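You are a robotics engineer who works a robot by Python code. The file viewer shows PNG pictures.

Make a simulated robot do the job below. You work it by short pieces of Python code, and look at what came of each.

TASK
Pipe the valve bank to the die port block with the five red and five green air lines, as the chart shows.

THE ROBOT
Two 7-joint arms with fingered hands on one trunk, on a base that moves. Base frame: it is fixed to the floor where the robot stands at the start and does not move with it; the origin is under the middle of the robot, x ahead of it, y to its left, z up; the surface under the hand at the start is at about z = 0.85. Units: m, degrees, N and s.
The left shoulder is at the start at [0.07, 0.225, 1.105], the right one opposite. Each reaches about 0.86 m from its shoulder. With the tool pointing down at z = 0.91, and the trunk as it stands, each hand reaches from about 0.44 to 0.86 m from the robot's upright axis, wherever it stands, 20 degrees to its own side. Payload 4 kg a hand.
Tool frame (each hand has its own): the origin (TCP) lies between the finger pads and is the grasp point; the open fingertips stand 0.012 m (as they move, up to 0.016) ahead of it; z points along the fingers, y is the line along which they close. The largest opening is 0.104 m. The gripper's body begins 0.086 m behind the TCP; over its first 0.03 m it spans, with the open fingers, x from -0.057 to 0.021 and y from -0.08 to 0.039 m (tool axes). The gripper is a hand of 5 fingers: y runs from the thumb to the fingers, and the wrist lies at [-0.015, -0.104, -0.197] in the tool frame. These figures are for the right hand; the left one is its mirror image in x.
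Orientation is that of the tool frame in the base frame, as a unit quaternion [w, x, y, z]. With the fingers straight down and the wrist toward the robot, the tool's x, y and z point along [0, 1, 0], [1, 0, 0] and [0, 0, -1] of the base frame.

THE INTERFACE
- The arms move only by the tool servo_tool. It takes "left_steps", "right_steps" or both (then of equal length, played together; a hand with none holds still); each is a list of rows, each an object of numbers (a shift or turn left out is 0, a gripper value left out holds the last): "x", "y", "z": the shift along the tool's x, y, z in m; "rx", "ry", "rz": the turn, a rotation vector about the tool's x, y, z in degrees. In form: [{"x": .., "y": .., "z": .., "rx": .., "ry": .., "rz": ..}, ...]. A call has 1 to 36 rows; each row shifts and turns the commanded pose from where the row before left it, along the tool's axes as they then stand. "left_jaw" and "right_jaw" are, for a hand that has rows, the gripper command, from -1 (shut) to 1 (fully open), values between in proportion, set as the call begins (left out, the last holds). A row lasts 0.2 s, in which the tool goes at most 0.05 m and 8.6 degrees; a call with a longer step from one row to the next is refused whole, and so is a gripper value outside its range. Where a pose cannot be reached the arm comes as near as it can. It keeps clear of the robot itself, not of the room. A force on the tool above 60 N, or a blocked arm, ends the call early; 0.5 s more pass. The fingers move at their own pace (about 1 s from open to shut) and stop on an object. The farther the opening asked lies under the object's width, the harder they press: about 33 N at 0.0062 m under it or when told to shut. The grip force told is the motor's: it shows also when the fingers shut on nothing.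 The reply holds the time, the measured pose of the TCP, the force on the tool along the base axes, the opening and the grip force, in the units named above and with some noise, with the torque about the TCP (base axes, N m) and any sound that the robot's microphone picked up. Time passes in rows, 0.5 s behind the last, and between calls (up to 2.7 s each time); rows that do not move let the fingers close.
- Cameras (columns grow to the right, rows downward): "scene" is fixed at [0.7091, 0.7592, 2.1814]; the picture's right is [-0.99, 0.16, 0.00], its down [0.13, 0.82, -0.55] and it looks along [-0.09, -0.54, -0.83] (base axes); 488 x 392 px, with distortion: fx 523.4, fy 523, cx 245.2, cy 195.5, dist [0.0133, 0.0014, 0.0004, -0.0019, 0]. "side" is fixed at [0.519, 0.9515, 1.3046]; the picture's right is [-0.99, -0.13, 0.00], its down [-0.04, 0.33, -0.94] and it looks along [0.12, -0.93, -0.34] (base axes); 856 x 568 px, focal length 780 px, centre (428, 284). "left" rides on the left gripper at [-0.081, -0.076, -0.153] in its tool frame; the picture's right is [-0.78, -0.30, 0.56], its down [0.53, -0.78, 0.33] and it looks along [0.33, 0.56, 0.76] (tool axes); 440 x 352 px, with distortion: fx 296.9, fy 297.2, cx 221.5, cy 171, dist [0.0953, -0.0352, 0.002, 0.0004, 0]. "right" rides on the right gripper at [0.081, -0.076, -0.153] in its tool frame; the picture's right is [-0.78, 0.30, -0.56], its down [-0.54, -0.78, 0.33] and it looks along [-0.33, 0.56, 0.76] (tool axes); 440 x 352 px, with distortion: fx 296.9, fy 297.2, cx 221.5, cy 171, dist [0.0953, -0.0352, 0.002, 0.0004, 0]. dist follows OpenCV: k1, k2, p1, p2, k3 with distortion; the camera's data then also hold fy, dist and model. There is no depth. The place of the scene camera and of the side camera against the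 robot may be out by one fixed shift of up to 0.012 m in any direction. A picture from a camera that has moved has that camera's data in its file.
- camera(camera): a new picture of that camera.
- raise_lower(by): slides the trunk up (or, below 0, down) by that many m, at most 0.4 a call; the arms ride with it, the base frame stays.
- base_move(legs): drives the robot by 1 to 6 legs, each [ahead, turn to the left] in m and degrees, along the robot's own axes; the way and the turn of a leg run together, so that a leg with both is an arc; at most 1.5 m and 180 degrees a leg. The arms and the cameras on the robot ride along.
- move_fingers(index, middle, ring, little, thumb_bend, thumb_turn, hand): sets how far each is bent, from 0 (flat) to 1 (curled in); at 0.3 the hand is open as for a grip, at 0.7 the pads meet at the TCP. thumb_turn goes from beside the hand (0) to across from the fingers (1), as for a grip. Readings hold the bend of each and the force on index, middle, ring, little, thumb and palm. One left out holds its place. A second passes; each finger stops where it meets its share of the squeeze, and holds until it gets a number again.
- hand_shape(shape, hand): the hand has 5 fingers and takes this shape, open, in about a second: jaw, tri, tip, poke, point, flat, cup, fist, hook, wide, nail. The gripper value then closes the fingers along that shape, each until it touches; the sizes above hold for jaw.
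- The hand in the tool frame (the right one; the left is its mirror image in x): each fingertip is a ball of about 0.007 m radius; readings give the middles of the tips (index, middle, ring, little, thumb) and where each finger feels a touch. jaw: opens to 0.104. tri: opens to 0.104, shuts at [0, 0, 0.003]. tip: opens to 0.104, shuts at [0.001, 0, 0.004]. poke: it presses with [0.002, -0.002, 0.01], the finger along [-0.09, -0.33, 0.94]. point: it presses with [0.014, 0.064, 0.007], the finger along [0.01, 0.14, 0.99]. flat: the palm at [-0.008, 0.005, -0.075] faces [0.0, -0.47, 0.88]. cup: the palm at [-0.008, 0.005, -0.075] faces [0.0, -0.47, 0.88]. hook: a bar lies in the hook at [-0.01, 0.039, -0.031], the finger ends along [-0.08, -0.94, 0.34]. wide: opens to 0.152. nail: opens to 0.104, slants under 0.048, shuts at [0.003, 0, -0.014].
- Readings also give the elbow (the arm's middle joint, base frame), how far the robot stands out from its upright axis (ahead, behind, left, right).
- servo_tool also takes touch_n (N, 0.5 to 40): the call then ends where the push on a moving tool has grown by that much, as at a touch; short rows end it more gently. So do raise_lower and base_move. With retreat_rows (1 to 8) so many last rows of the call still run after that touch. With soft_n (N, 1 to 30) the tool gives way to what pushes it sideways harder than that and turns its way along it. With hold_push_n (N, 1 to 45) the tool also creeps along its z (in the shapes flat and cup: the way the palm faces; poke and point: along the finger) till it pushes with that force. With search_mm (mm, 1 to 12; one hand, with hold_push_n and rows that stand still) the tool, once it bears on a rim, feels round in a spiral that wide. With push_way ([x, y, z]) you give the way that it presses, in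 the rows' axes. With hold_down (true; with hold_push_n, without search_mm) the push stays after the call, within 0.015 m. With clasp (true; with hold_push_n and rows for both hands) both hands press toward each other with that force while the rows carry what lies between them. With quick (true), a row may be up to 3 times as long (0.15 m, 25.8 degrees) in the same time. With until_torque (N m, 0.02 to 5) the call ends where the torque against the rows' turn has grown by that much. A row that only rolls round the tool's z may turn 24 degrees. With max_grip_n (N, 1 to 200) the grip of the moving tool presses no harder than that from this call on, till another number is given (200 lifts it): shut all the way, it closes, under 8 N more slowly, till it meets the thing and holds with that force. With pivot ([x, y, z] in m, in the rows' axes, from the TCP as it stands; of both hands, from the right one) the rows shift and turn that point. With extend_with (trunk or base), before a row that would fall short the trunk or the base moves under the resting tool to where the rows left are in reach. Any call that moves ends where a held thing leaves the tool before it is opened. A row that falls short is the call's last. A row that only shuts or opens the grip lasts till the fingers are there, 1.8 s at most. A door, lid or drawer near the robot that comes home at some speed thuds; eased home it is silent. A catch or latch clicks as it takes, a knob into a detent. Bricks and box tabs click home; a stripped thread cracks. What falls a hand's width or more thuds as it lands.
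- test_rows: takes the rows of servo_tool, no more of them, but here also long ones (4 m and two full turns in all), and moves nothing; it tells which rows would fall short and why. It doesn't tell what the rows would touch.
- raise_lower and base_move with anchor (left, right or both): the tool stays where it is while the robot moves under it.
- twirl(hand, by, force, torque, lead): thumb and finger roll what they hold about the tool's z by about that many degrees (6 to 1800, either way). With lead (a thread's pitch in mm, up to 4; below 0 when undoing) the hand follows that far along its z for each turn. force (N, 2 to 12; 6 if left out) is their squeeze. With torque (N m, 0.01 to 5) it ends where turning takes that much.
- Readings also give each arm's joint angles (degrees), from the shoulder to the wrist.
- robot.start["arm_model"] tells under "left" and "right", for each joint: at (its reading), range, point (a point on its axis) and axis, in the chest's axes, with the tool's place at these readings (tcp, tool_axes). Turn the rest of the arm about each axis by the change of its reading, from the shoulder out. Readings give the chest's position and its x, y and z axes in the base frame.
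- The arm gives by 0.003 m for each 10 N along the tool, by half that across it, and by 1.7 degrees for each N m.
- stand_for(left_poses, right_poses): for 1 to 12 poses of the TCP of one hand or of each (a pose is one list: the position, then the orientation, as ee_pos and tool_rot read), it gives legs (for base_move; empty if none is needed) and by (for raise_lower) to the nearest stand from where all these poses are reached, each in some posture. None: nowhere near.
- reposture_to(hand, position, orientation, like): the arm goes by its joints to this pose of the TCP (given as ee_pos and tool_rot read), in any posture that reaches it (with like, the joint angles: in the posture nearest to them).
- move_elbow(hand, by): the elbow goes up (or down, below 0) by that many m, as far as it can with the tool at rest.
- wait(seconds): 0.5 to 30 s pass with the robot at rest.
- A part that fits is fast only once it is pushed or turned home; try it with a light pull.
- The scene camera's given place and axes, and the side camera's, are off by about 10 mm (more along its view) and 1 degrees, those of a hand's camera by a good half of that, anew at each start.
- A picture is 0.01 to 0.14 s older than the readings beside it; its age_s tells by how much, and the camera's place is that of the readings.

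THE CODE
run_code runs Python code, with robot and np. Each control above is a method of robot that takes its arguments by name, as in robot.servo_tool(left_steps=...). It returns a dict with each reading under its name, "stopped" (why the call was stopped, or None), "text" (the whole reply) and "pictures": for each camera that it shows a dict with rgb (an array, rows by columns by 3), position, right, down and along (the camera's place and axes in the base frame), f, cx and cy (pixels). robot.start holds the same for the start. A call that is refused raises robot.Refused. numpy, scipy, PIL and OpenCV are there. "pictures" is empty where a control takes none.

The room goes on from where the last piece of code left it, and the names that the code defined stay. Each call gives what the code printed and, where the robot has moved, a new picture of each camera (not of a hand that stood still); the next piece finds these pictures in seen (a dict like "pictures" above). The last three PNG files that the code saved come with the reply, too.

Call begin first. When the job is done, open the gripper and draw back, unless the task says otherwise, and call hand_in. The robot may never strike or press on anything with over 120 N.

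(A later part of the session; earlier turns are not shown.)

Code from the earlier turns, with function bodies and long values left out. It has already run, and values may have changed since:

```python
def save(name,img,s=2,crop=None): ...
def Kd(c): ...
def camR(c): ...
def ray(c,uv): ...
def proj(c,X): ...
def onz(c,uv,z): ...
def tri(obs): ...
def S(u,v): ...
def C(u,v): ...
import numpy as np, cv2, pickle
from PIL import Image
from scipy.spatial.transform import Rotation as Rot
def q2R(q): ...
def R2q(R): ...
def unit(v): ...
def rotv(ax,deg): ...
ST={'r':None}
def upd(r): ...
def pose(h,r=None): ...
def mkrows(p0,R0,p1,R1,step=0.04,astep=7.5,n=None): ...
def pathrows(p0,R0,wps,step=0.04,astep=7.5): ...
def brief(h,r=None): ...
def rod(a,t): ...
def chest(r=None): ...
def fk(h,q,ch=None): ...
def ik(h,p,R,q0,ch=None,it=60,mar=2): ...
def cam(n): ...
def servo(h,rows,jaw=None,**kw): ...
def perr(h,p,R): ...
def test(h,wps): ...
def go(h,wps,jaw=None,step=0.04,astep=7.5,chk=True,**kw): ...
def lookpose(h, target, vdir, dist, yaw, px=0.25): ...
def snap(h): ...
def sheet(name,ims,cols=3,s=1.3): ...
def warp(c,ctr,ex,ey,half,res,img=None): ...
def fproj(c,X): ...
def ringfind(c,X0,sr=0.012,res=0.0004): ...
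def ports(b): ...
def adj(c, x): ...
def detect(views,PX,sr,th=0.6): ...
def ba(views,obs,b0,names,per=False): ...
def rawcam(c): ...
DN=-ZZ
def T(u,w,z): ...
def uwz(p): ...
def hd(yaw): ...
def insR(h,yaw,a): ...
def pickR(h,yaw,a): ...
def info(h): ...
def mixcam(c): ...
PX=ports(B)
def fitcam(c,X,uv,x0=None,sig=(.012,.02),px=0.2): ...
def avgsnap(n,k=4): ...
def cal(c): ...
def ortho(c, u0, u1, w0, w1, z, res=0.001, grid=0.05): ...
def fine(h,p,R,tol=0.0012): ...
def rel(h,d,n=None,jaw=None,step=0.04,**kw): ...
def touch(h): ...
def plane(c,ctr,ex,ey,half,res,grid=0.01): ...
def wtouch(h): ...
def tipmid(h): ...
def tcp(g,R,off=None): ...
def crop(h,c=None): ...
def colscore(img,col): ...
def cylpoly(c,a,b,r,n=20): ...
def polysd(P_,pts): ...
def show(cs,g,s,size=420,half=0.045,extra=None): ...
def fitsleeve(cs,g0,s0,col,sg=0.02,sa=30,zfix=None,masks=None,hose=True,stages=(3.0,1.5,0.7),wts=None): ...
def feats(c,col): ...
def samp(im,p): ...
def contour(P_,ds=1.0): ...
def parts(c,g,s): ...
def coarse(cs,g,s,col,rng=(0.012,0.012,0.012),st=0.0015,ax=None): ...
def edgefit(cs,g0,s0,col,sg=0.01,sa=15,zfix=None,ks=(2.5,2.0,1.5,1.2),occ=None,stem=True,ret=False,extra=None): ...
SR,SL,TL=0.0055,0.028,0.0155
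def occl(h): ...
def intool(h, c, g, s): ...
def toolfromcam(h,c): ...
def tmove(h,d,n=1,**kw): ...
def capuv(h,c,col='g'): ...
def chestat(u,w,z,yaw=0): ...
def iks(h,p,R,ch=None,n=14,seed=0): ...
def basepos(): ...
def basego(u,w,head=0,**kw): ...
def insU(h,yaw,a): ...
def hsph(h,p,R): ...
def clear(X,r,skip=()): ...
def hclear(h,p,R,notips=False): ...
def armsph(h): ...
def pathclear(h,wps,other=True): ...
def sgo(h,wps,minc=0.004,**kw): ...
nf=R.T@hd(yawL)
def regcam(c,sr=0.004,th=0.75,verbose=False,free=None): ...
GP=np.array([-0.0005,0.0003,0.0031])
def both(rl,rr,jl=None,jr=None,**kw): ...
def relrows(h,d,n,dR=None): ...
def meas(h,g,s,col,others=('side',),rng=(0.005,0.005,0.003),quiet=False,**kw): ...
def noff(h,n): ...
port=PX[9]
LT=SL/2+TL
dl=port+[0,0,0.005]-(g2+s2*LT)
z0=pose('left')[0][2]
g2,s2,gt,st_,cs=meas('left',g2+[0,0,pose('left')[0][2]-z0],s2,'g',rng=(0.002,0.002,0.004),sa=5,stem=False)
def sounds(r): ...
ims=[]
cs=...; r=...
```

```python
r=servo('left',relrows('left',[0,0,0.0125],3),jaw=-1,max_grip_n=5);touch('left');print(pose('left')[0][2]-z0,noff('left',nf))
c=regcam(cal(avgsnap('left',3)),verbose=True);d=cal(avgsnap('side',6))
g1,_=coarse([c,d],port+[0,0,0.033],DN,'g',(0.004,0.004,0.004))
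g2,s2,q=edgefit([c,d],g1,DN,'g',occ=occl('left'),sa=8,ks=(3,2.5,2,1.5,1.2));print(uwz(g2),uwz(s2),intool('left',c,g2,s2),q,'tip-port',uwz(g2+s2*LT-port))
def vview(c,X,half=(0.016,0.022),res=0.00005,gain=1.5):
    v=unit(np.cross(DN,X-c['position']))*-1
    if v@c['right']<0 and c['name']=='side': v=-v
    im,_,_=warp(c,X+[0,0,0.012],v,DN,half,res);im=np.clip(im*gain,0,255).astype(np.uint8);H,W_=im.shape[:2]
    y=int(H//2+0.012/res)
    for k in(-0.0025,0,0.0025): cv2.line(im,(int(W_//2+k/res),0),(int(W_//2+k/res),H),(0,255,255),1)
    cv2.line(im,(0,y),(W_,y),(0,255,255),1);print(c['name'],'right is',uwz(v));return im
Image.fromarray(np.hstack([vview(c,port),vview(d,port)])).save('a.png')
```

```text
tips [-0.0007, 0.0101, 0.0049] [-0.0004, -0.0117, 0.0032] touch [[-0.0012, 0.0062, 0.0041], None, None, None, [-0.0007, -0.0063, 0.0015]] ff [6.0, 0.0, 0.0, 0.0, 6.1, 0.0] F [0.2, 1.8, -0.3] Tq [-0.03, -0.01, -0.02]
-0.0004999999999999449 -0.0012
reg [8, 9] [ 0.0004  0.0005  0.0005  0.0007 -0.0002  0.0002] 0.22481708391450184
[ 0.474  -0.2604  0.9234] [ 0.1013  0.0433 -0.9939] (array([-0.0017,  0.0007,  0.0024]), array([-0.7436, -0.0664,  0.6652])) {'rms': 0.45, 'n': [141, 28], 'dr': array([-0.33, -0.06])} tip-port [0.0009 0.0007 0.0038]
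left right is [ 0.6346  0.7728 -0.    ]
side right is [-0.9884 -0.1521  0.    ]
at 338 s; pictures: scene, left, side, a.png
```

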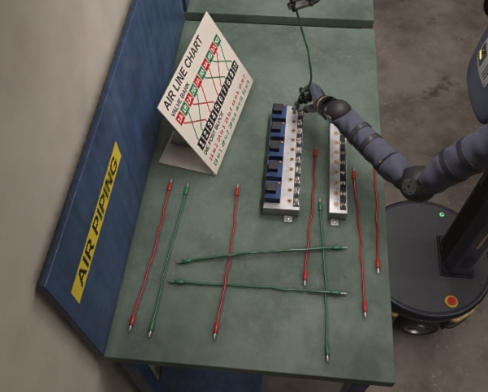

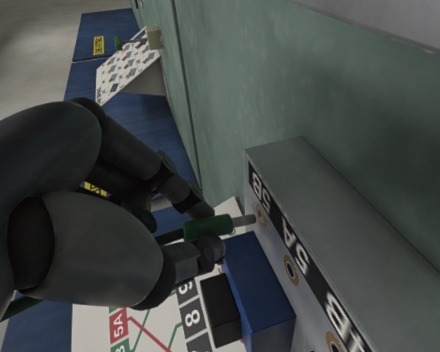

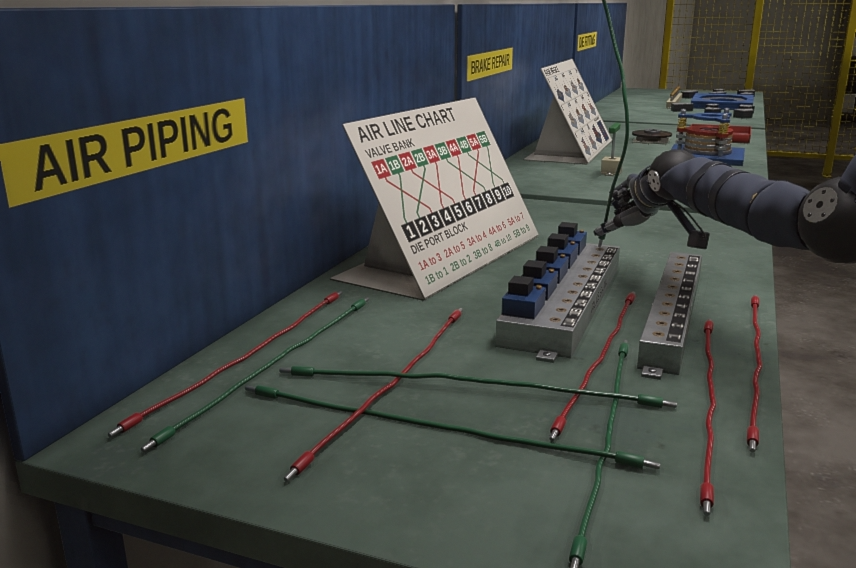

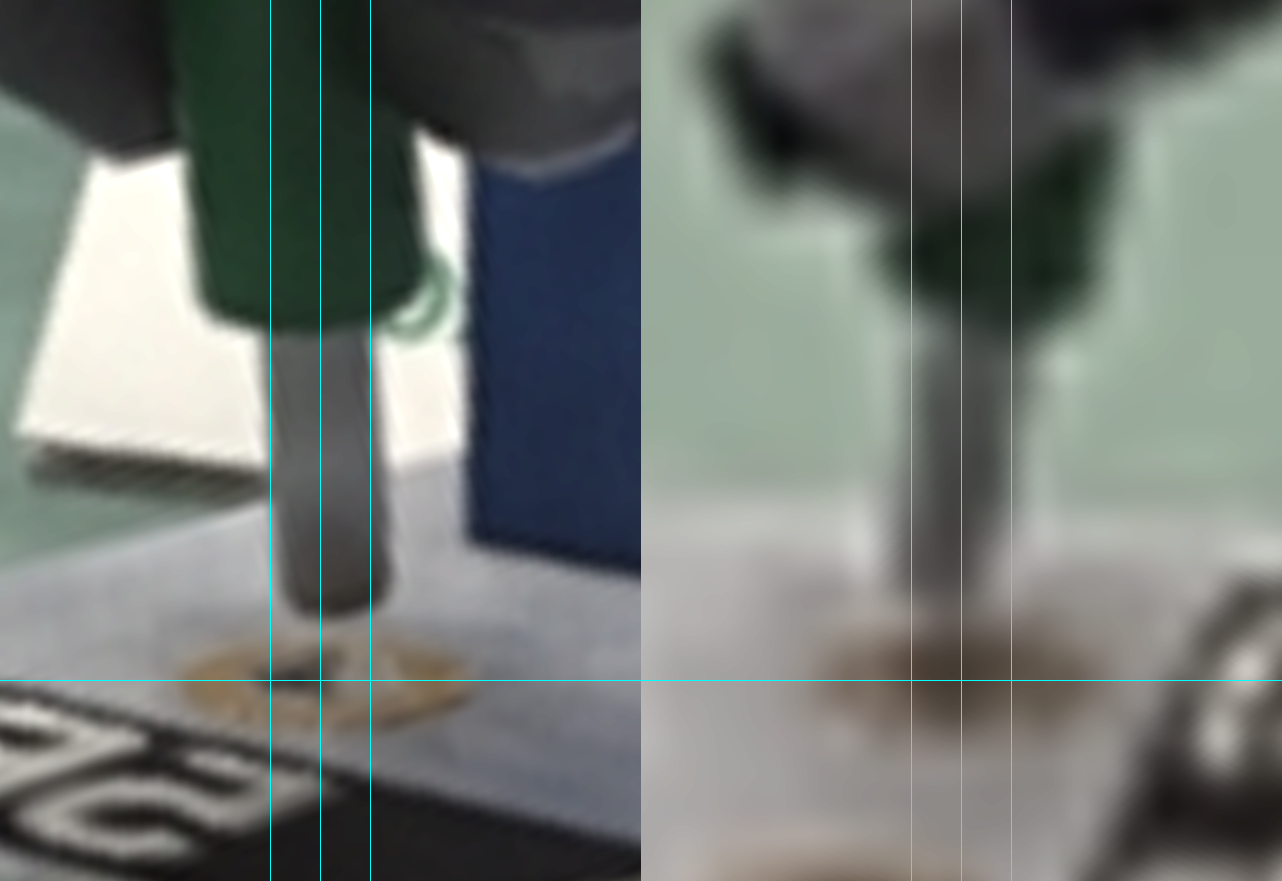

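```python
def alignrows(h,g,s,tiptarget,n=2,frac=1.0):
    p,R=pose(h);ax=np.cross(s,DN)*frac;dR=Rot.from_rotvec(ax).as_matrix();tip=g+s*LT
    return mkrows(p,R,tiptarget+dR@(p-tip),dR@R,n=n)
servo('left',alignrows('left',g2,s2,port+T(-0.0002,0.0005,0.003)))
c=regcam(cal(avgsnap('left',2)),verbose=True);d=cal(avgsnap('side',4))
g2,s2,q=edgefit([c,d],port+[0,0,0.0325],DN,'g',occ=occl('left'),sa=8,ks=(3,2.5,2,1.5,1.2));print(uwz(g2),uwz(s2),intool('left',c,g2,s2),q,'tip-port',uwz(g2+s2*LT-port),noff('left',nf))
Image.fromarray(np.hstack([vview(c,port),vview(d,port)])).save('a.png')
```

```text
reg [8, 9] [ 0.0001  0.0005  0.0005  0.0006 -0.0001 -0.    ] 0.16571645066017027
[ 0.4796 -0.2617  0.9217] [-0.1748  0.134  -0.9754] (array([-0.0002,  0.0024,  0.0077]), array([-0.8571, -0.1448,  0.4941])) {'rms': 0.49, 'n': [113, 28], 'dr': array([-0.34,  0.04])} tip-port [-0.0016  0.0021  0.0026] -0.0016
left right is [ 0.653   0.7574 -0.    ]
side right is [-0.9884 -0.1521  0.    ]
at 339 s; pictures: scene, left, side, a.png
```

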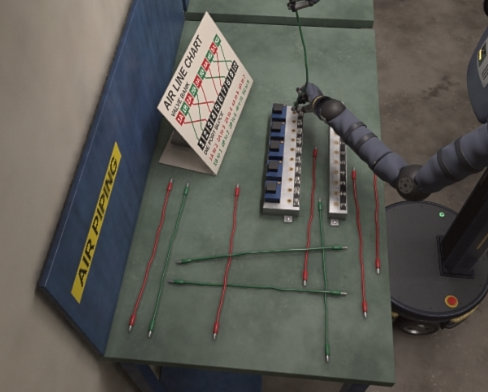

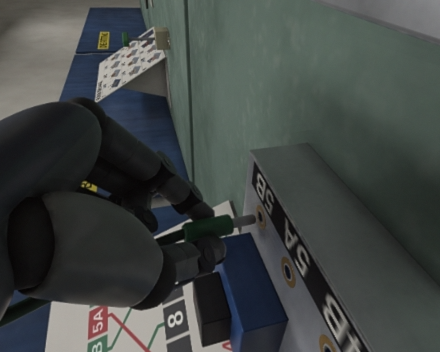

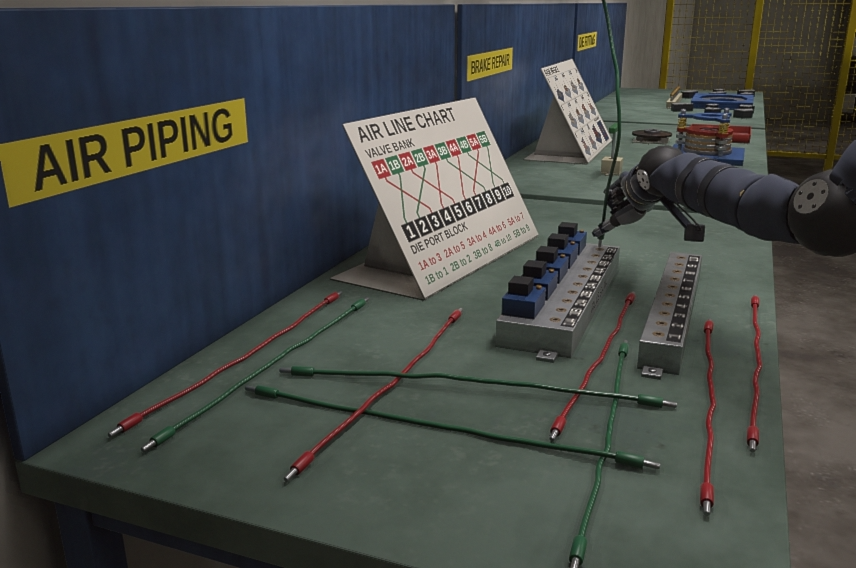

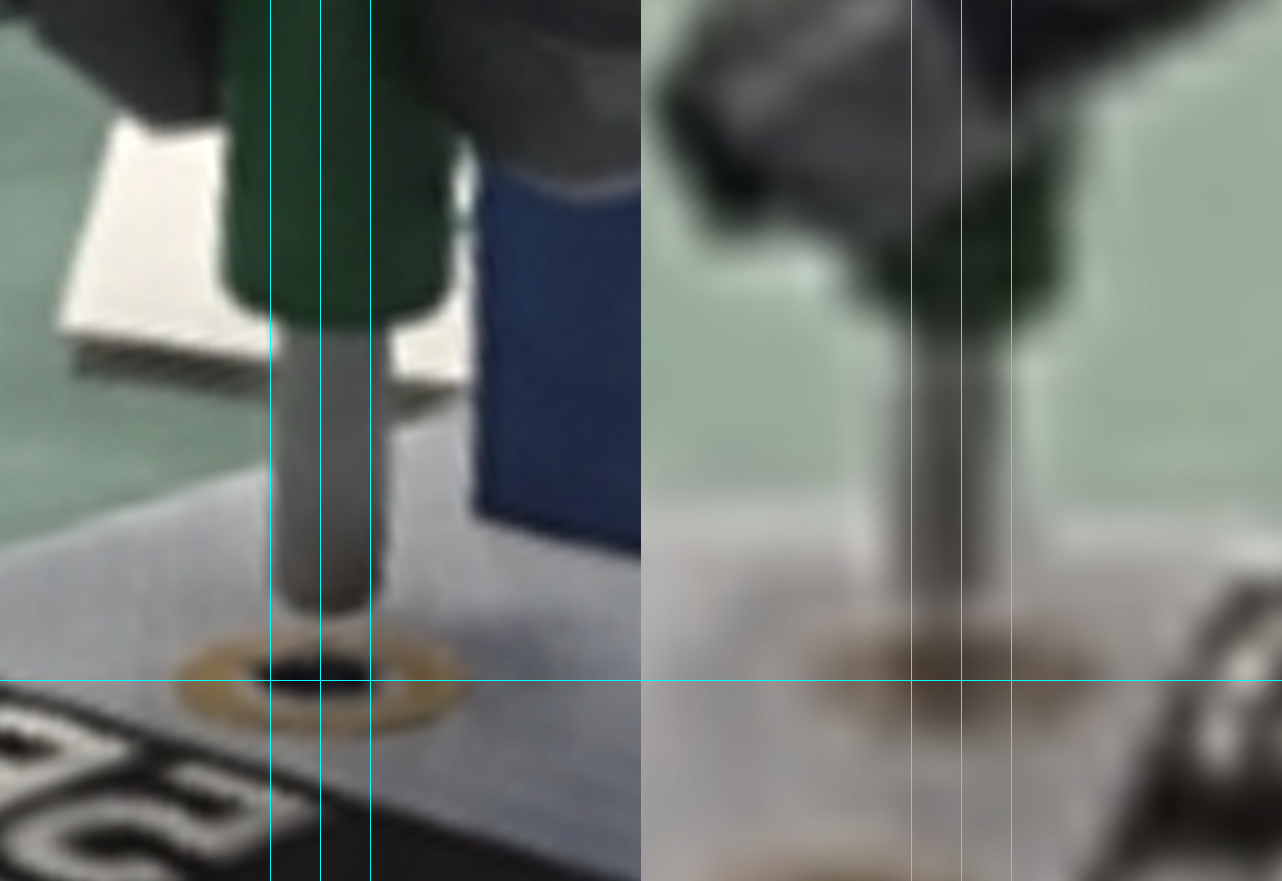

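```python
z0=pose('left')[0][2]
r=servo('left',relrows('left',T(-0.0006,0,0),1)+relrows('left',[0,0,-0.012],12),touch_n=2.0);touch('left');print('dz',pose('left')[0][2]-z0,noff('left',nf),sounds(r))
c=regcam(cal(avgsnap('left',2)),verbose=True);d=cal(avgsnap('side',4))
Image.fromarray(np.hstack([vview(c,port),vview(d,port)])).save('a.png')
```

```text
STOPPED: stopped in row 9 (left hand): the force on the tool changed by as much as was asked; the commanded pose now lies on the row's line, as far along as the tool got
tips [-0.0007, 0.0101, 0.0049] [-0.0004, -0.0117, 0.0032] touch [[-0.0018, 0.0044, 0.004], None, None, None, [-0.001, -0.0071, 0.0017]] ff [5.9, 0.0, 0.1, 0.0, 5.5, 0.0] F [0.2, 0.3, 1.1] Tq [0.01, 0.01, 0.02]
dz -0.0050000000000000044 -0.0015 ["stopped in row 9 (left hand): the force on the tool changed by as much as was asked; the commanded pose now lies on the row's line, as far along as the tool got"]
reg [8, 9] [-0.0003  0.0007  0.0006  0.0008  0.0003  0.0001] 0.2241144857523807
left right is [ 0.6531  0.7572 -0.    ]
side right is [-0.9884 -0.1521  0.    ]
at 341 s; pictures: scene, left, side, a.png
```

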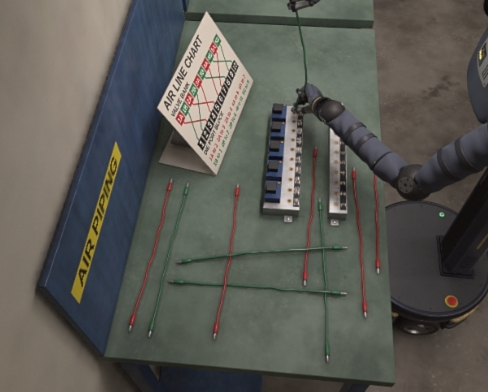

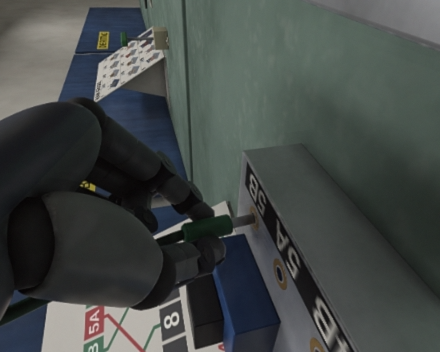

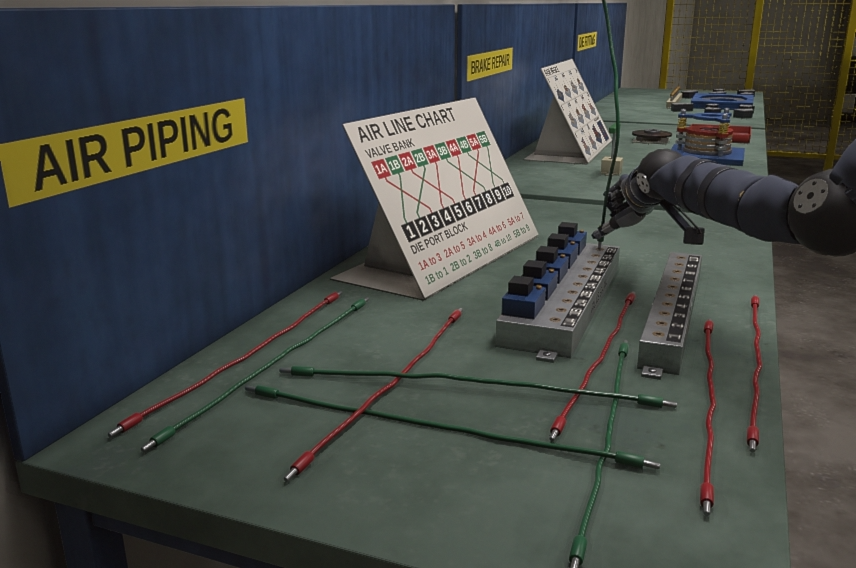

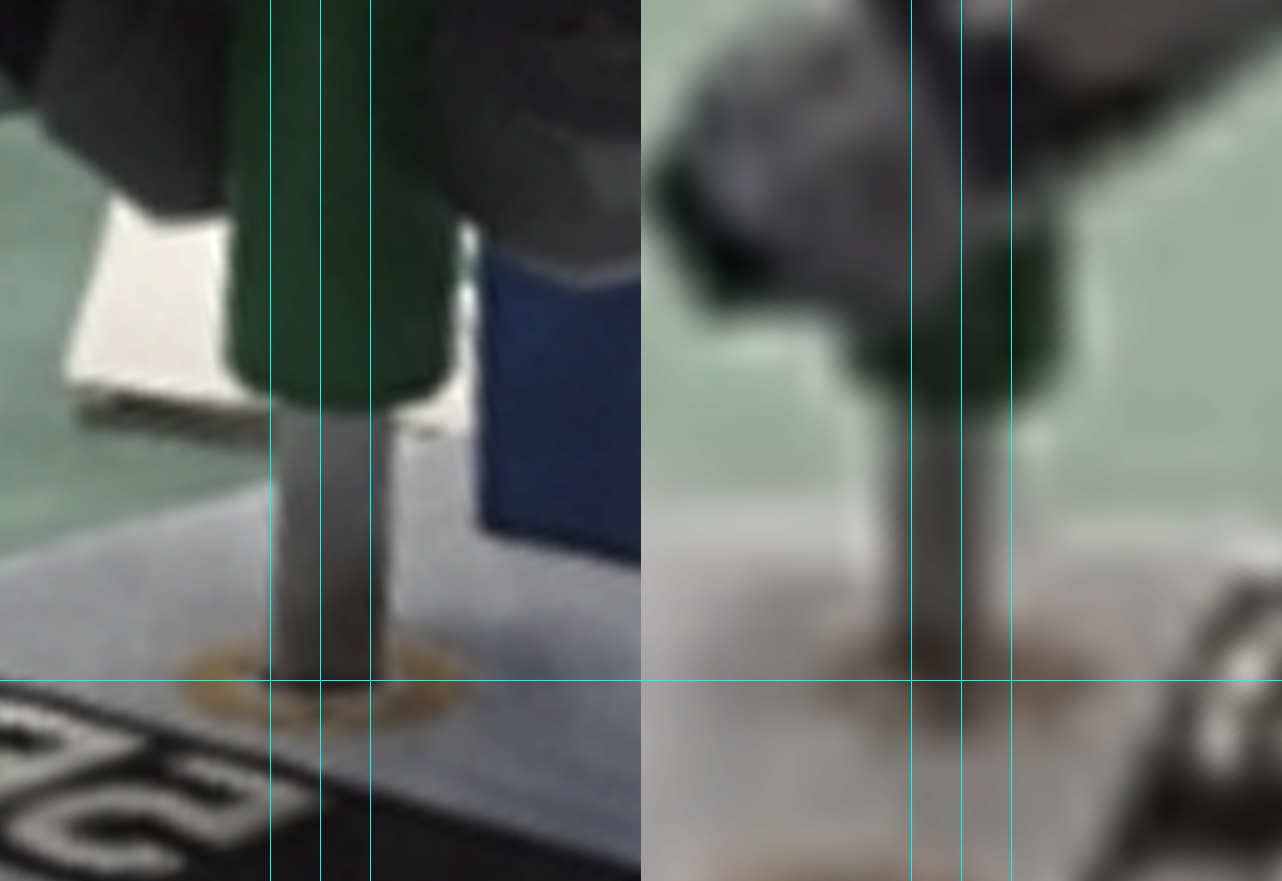

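```python
servo('left',relrows('left',T(-0.0014,0.0005,0.004),2))
c=regcam(cal(avgsnap('left',2)));d=cal(avgsnap('side',4));i1=np.hstack([vview(c,port),vview(d,port)])
r=servo('left',relrows('left',[0,0,-0.016],12),touch_n=2.5);touch('left');print('dz',pose('left')[0][2]-z0,noff('left',nf),sounds(r))
c=regcam(cal(avgsnap('left',2)));d=cal(avgsnap('side',4));i2=np.hstack([vview(c,port),vview(d,port)])
save('a.png',np.hstack([i1,i2]),0.7)
```

```text
left right is [ 0.6497  0.7602 -0.    ]
side right is [-0.9884 -0.1521  0.    ]
STOPPED: stopped in row 8 (left hand): the force on the tool changed by as much as was asked; the commanded pose now lies on the row's line, as far along as the tool got
tips [-0.001, 0.009, 0.0045] [-0.0004, -0.0117, 0.0032] touch [[-0.0017, 0.0053, 0.0036], None, None, None, [-0.0003, -0.008, 0.0018]] ff [5.8, 0.1, 0.0, 0.0, 5.8, 0.0] F [1.0, -1.0, 0.4] Tq [0.02, 0.01, -0.03]
dz -0.007800000000000029 -0.0011 ["stopped in row 8 (left hand): the force on the tool changed by as much as was asked; the commanded pose now lies on the row's line, as far along as the tool got"]
left right is [ 0.6509  0.7591 -0.    ]
side right is [-0.9884 -0.1521  0.    ]
at 344 s; pictures: scene, left, side, a.png
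```

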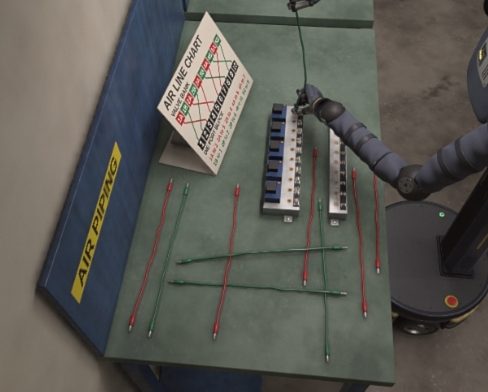

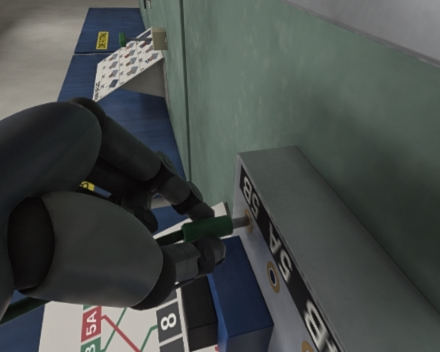

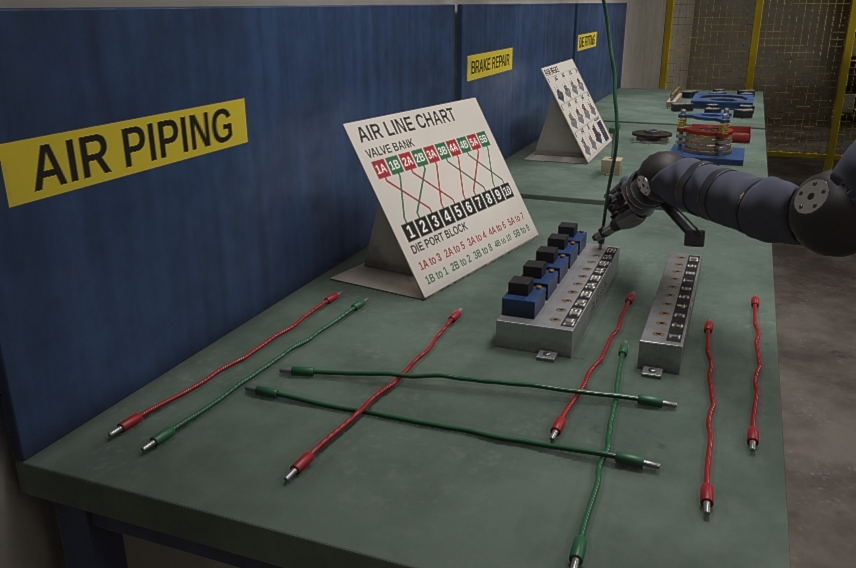

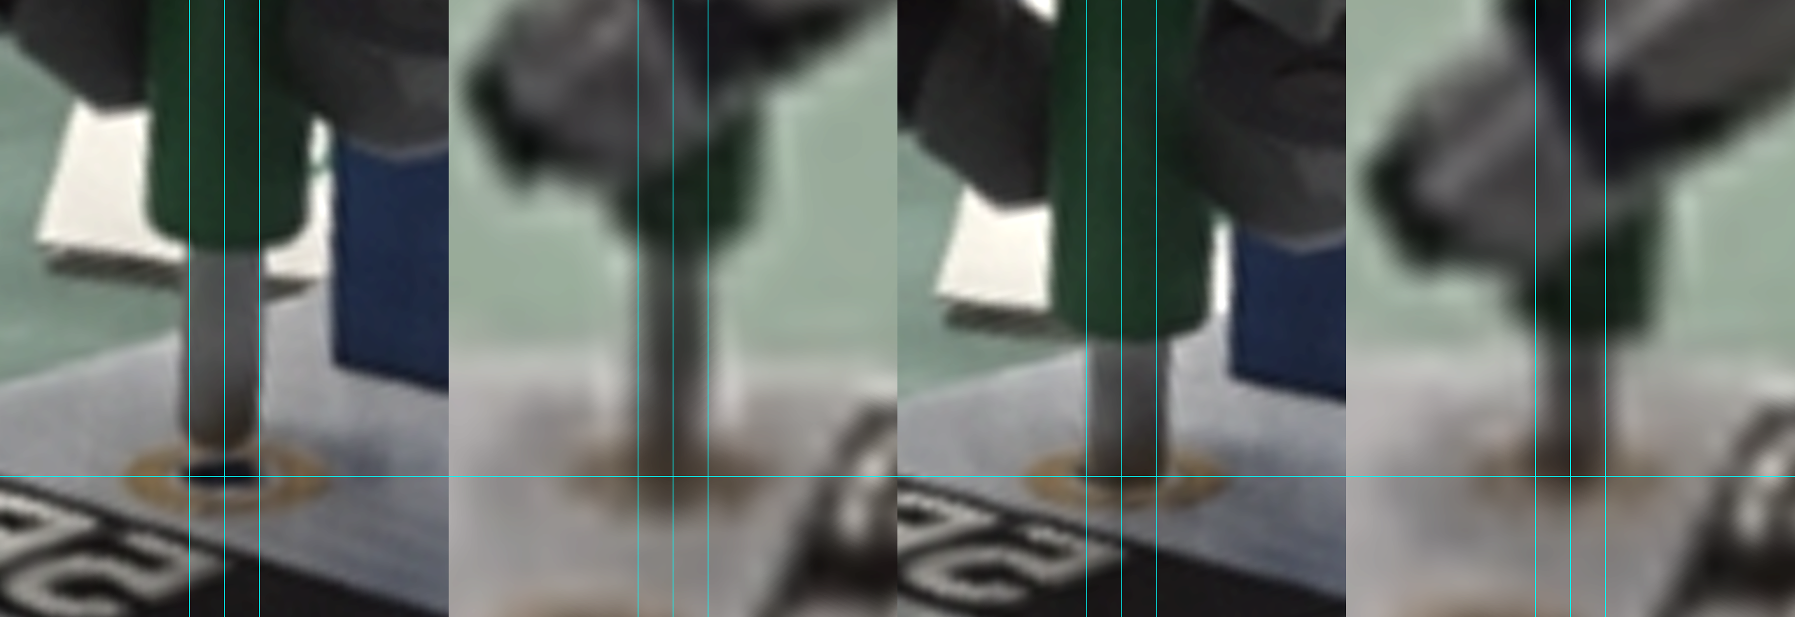

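```python
servo('left',[{}]*1,jaw=-1,max_grip_n=14)
ims=[]
for i in range(6):
    r=servo('left',relrows('left',[0,0,-0.003],2)+[{}]*2);print(r['time_s'],'dz %.4f'%(pose('left')[0][2]-z0),r['left_mean force'],r['left_finger forces'][0],noff('left',nf),sounds(r))
    c=regcam(cal(snap('left')));ims.append(vview(c,port,res=0.00011))
    if r['left_mean force'][2]>12 or r['stopped'] or sounds(r): break
Image.fromarray(np.hstack(ims)).save('a.png')
```

```text
345.7 dz -0.0093 [-0.29, -0.41, 3.92] 14.7 -0.0018 []
left right is [ 0.6478  0.7618 -0.    ]
346.6 dz -0.0115 [0.17, -0.99, 5.68] 15.3 -0.0017 []
left right is [ 0.6482  0.7615 -0.    ]
347.5 dz -0.0120 [-0.04, -1.05, 7.96] 15.0 -0.002 []
left right is [ 0.6452  0.764  -0.    ]
348.4 dz -0.0150 [0.33, -2.01, 8.67] 15.0 -0.002 []
left right is [ 0.6459  0.7634 -0.    ]
349.3 dz -0.0163 [0.61, -2.2, 9.95] 15.1 -0.0017 []
left right is [ 0.6446  0.7645 -0.    ]
350.2 dz -0.0176 [1.49, -3.12, 11.96] 15.5 -0.0018 []
left right is [ 0.6444  0.7647 -0.    ]
at 350 s; pictures: scene, left, side, a.png
```

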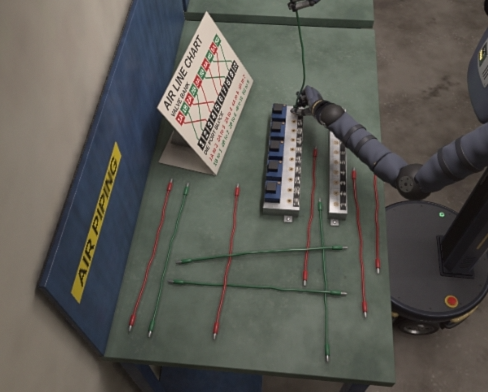

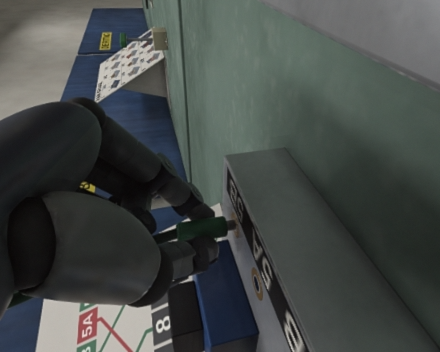

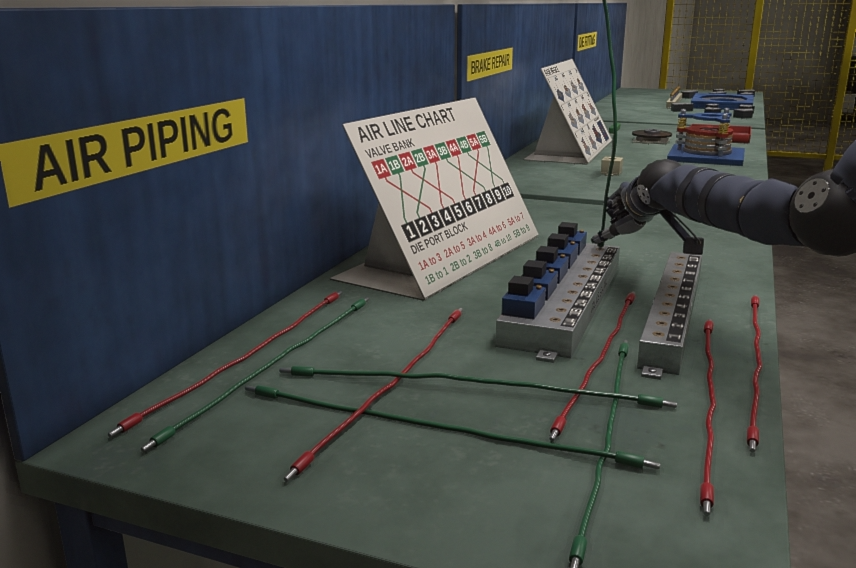

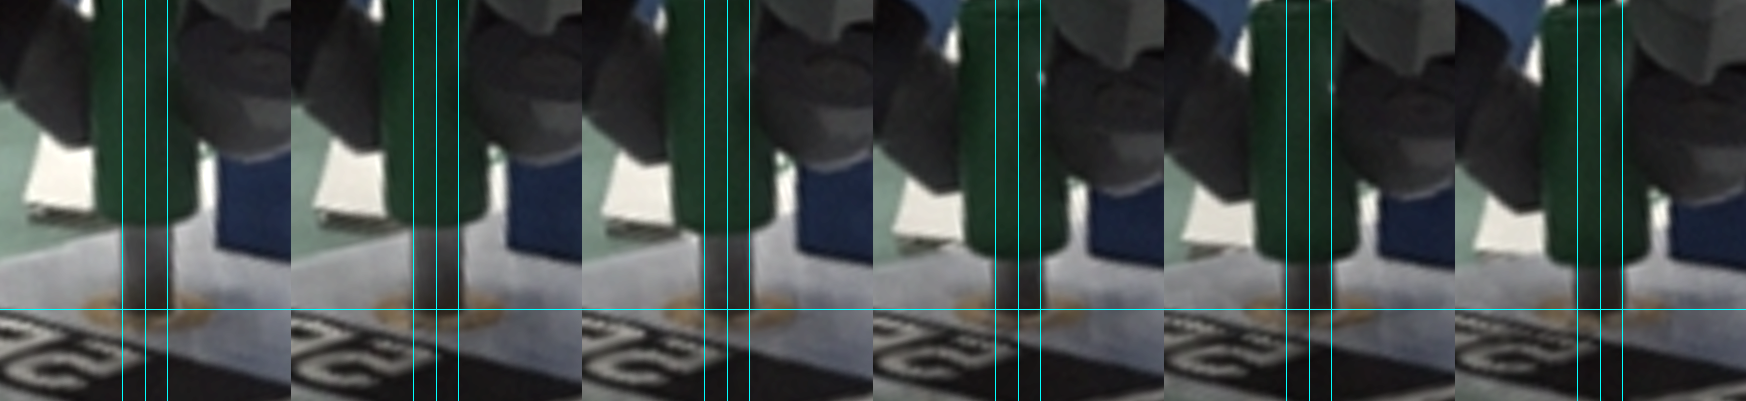

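```python
print(hclear('left',*pose('left'),True))
ims=[]
for i in range(5):
    F=np.array(r['left_mean force']);lat=np.array([F[0],F[1],0])*0.0005
    r=servo('left',relrows('left',lat+[0,0,-0.0025],1)+[{}]*2,jaw=-1,max_grip_n=20);print(r['time_s'],'dz %.4f'%(pose('left')[0][2]-z0),r['left_mean force'],r['left_finger forces'][0],noff('left',nf),sounds(r),hclear('left',*pose('left'),True))
    c=regcam(cal(snap('left')));ims.append(vview(c,port,res=0.00011))
    if r['left_mean force'][2]>20 or r['stopped'] or sounds(r): break
Image.fromarray(np.hstack(ims)).save('a.png')
```

```text
(0.027, 'vb', 'ipip')
350.9 dz -0.0203 [2.16, -2.44, 13.02] 21.0 -0.0015 [] (0.0243, 'vb', 'ipip')
left right is [ 0.6429  0.766  -0.    ]
351.6 dz -0.0212 [0.5, -1.41, 15.1] 20.7 -0.0019 [] (0.0234, 'vb', 'ipip')
left right is [ 0.6455  0.7638 -0.    ]
352.4 dz -0.0238 [2.55, -1.3, 14.72] 18.2 -0.004 [] (0.0208, 'vb', 'ipip')
left right is [ 0.6493  0.7605 -0.    ]
353.1 dz -0.0264 [2.98, -1.97, 14.92] 18.1 -0.0049 [] (0.0182, 'vb', 'ipip')
left right is [ 0.6554  0.7552 -0.    ]
353.8 dz -0.0279 [2.9, -0.58, 16.83] 21.8 -0.0053 [] (0.0167, 'vb', 'ipip')
left right is [ 0.6567  0.7541 -0.    ]
at 354 s; pictures: scene, left, side, a.png
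```

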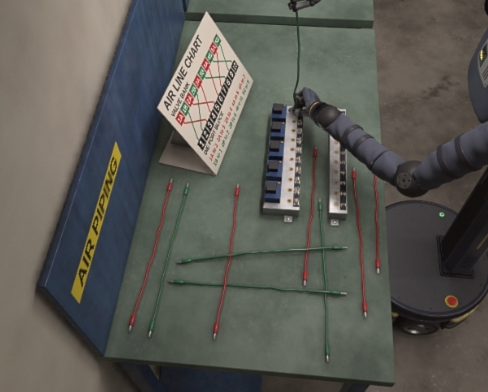

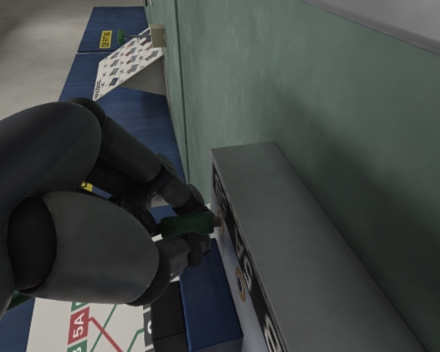

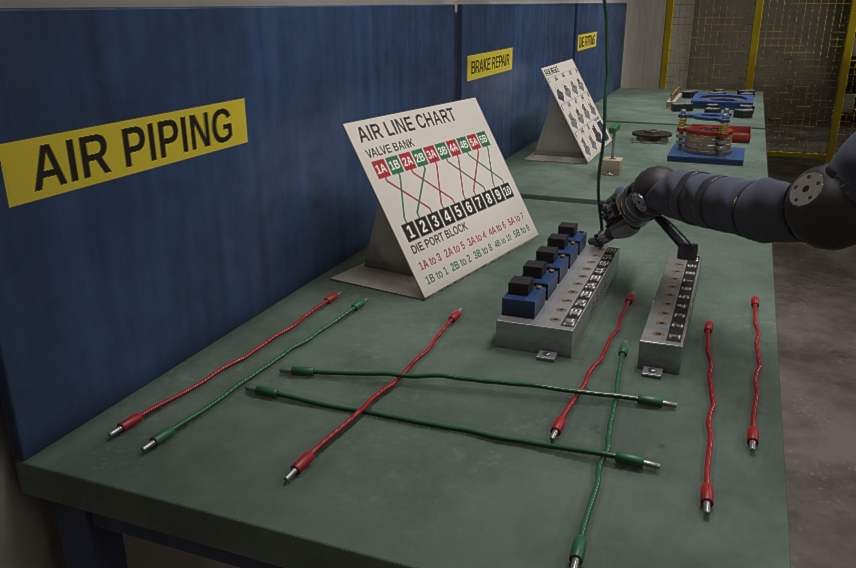

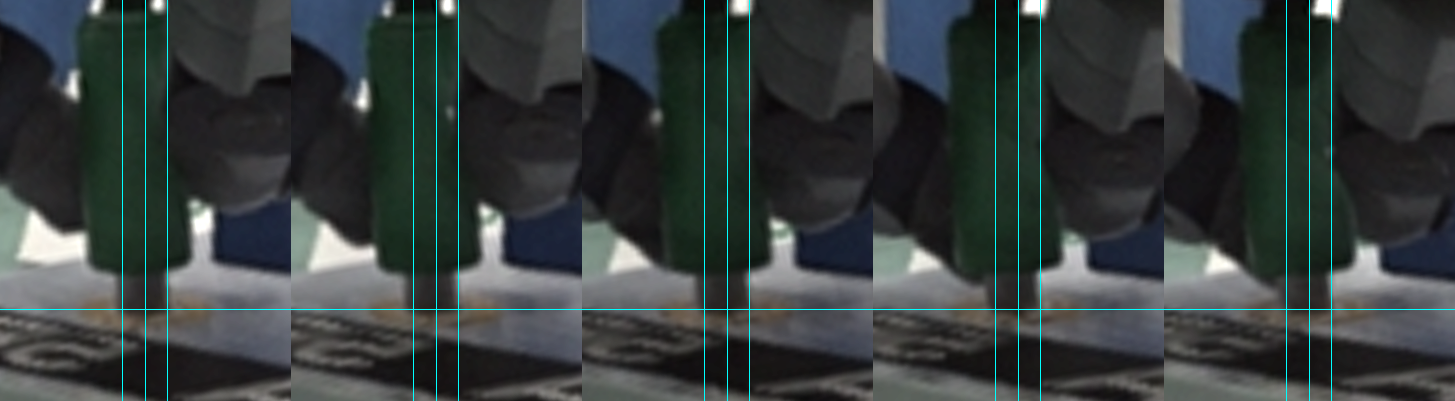

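```python
r=servo('left',relrows('left',[0,0,0.010],2)+[{}]*2,jaw=-1,max_grip_n=12);print(r['left_mean force'],r['left_finger forces'][0],noff('left',nf),sounds(r))
ims=[]
for i in range(7):
    r=servo('left',relrows('left',[0,0,0.002],1)+[{}]*2);print(r['time_s'],'dz %.4f'%(pose('left')[0][2]-z0),r['left_mean force'],r['left_finger forces'][0],noff('left',nf),sounds(r))
    c=regcam(cal(snap('left')));ims.append(vview(c,port,res=0.00013))
    if r['left_mean force'][2]<-3.5 or r['stopped'] or sounds(r): break
Image.fromarray(np.hstack(ims)).save('a.png')
```

```text
[5.25, -4.51, 8.08] 34.5 -0.0054 []
356.0 dz -0.0257 [4.48, -3.47, 4.46] 11.0 -0.0078 []
left right is [ 0.6597  0.7516 -0.    ]
356.7 dz -0.0254 [4.29, -3.38, 2.22] 11.2 -0.007 []
left right is [ 0.659   0.7522 -0.    ]
357.4 dz -0.0245 [3.97, -5.42, 0.01] 11.6 -0.0078 []
left right is [ 0.6623  0.7493 -0.    ]
358.1 dz -0.0225 [4.9, -5.51, 0.09] 11.1 -0.0068 []
left right is [ 0.6626  0.749  -0.    ]
358.9 dz -0.0219 [5.12, -5.16, 0.26] 11.7 -0.0069 []
left right is [ 0.6621  0.7494 -0.    ]
359.6 dz -0.0224 [4.8, -5.79, 0.0] 11.8 -0.0062 []
left right is [ 0.6648  0.747  -0.    ]
360.3 dz -0.0216 [6.18, -5.01, -1.94] 11.5 -0.0076 []
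left right is [ 0.6635  0.7482 -0.    ]
at 360 s; pictures: scene, right, left, side, a.png
```

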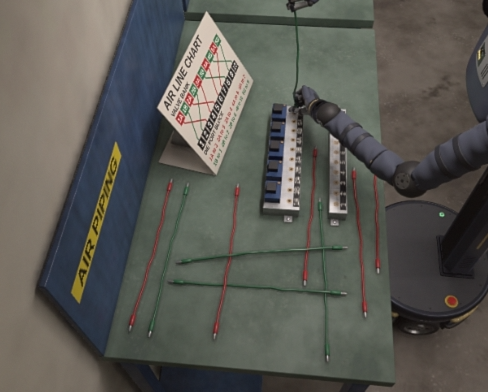

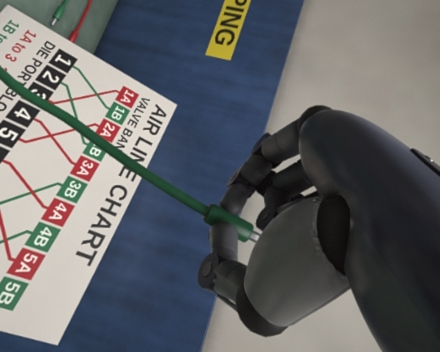

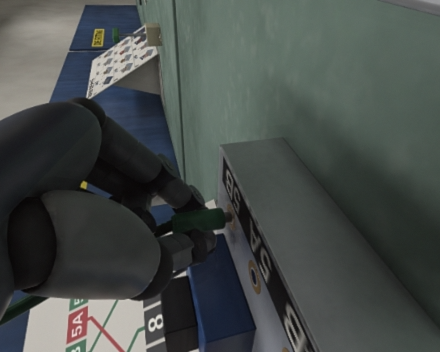

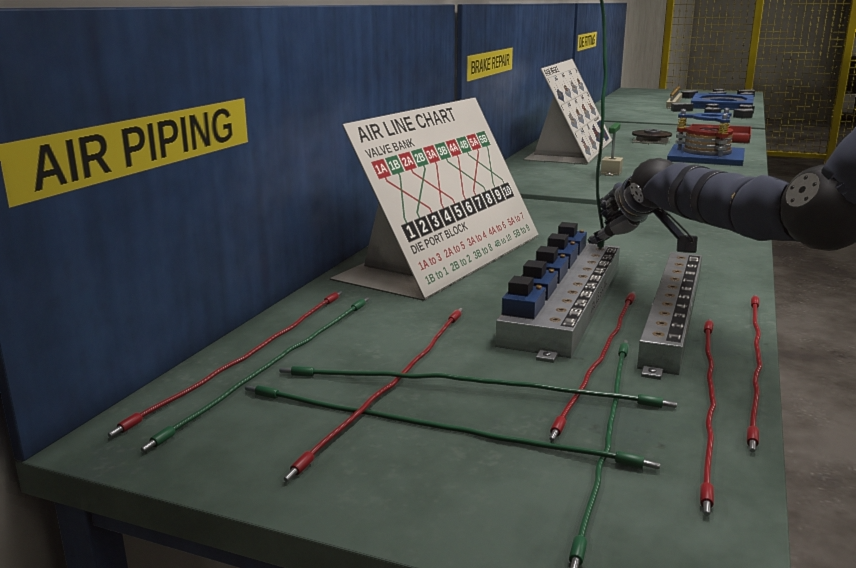

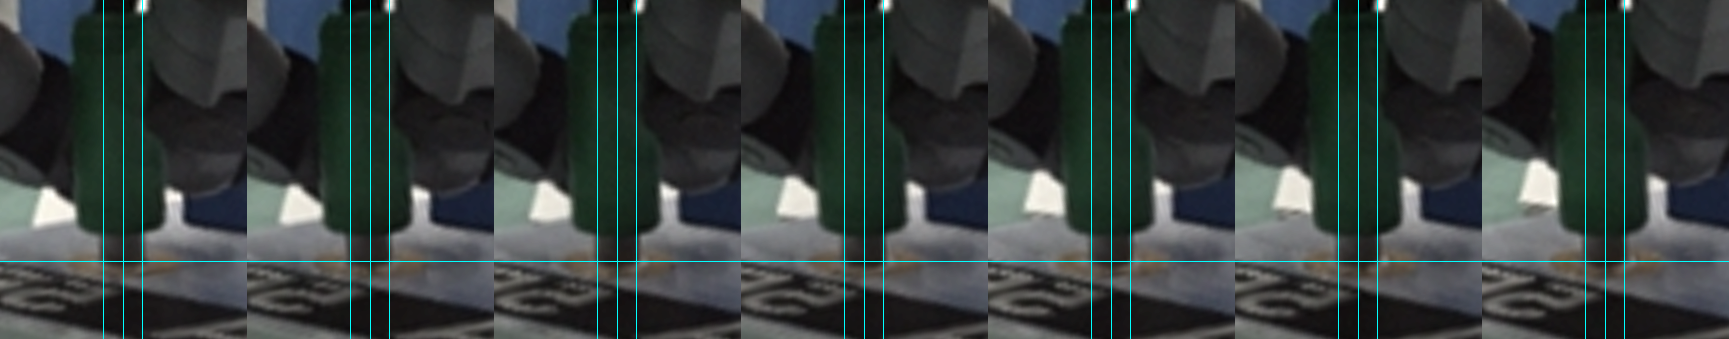

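```python
r=servo('left',[{}]*4,jaw=-0.5);touch('left')
R=insU('left',-15,48);p=port+[0,0,0.03]-R@GP-0.035*hd(-15)-0.008*hd(75)*-1
go('left',[(pose('left')[0]-0.03*hd(-15)+[0,0,0.008],pose('left')[1])],step=0.01,chk=False);touch('left')
c=regcam(cal(avgsnap('left',2)));d=cal(avgsnap('side',4))
g2,s2,q=edgefit([c,d],port+[0,0,0.018],DN,'g',occ=occl('left'),sa=8,stem=False);print(uwz(g2-port),uwz(s2),q)
Image.fromarray(np.hstack([vview(c,port),vview(d,port)])).save('a.png')
```

```text
tips [0.0001, 0.0201, 0.0034] [0.0, -0.0211, 0.0032] touch None ff [0.1, 0.0, 0.0, 0.0, 0.1, 0.0] F [0.71, -0.77, -0.56] Tq [-0.02, 0.03, 0.02]
tips [0.0001, 0.0201, 0.0034] [0.0, -0.0211, 0.0032] touch None ff [0.1, 0.0, 0.0, 0.0, 0.0, 0.0] F [-0.4, -0.8, -0.5] Tq [0.03, 0.0, 0.0]
[ 0.0009 -0.001   0.0189] [-0.0359  0.0592 -0.9976] {'rms': 0.38, 'n': [76, 35], 'dr': array([-0.53, -0.29])}
left right is [ 0.6018  0.7987 -0.    ]
side right is [-0.9884 -0.1521  0.    ]
at 364 s; pictures: scene, left, side, a.png
```

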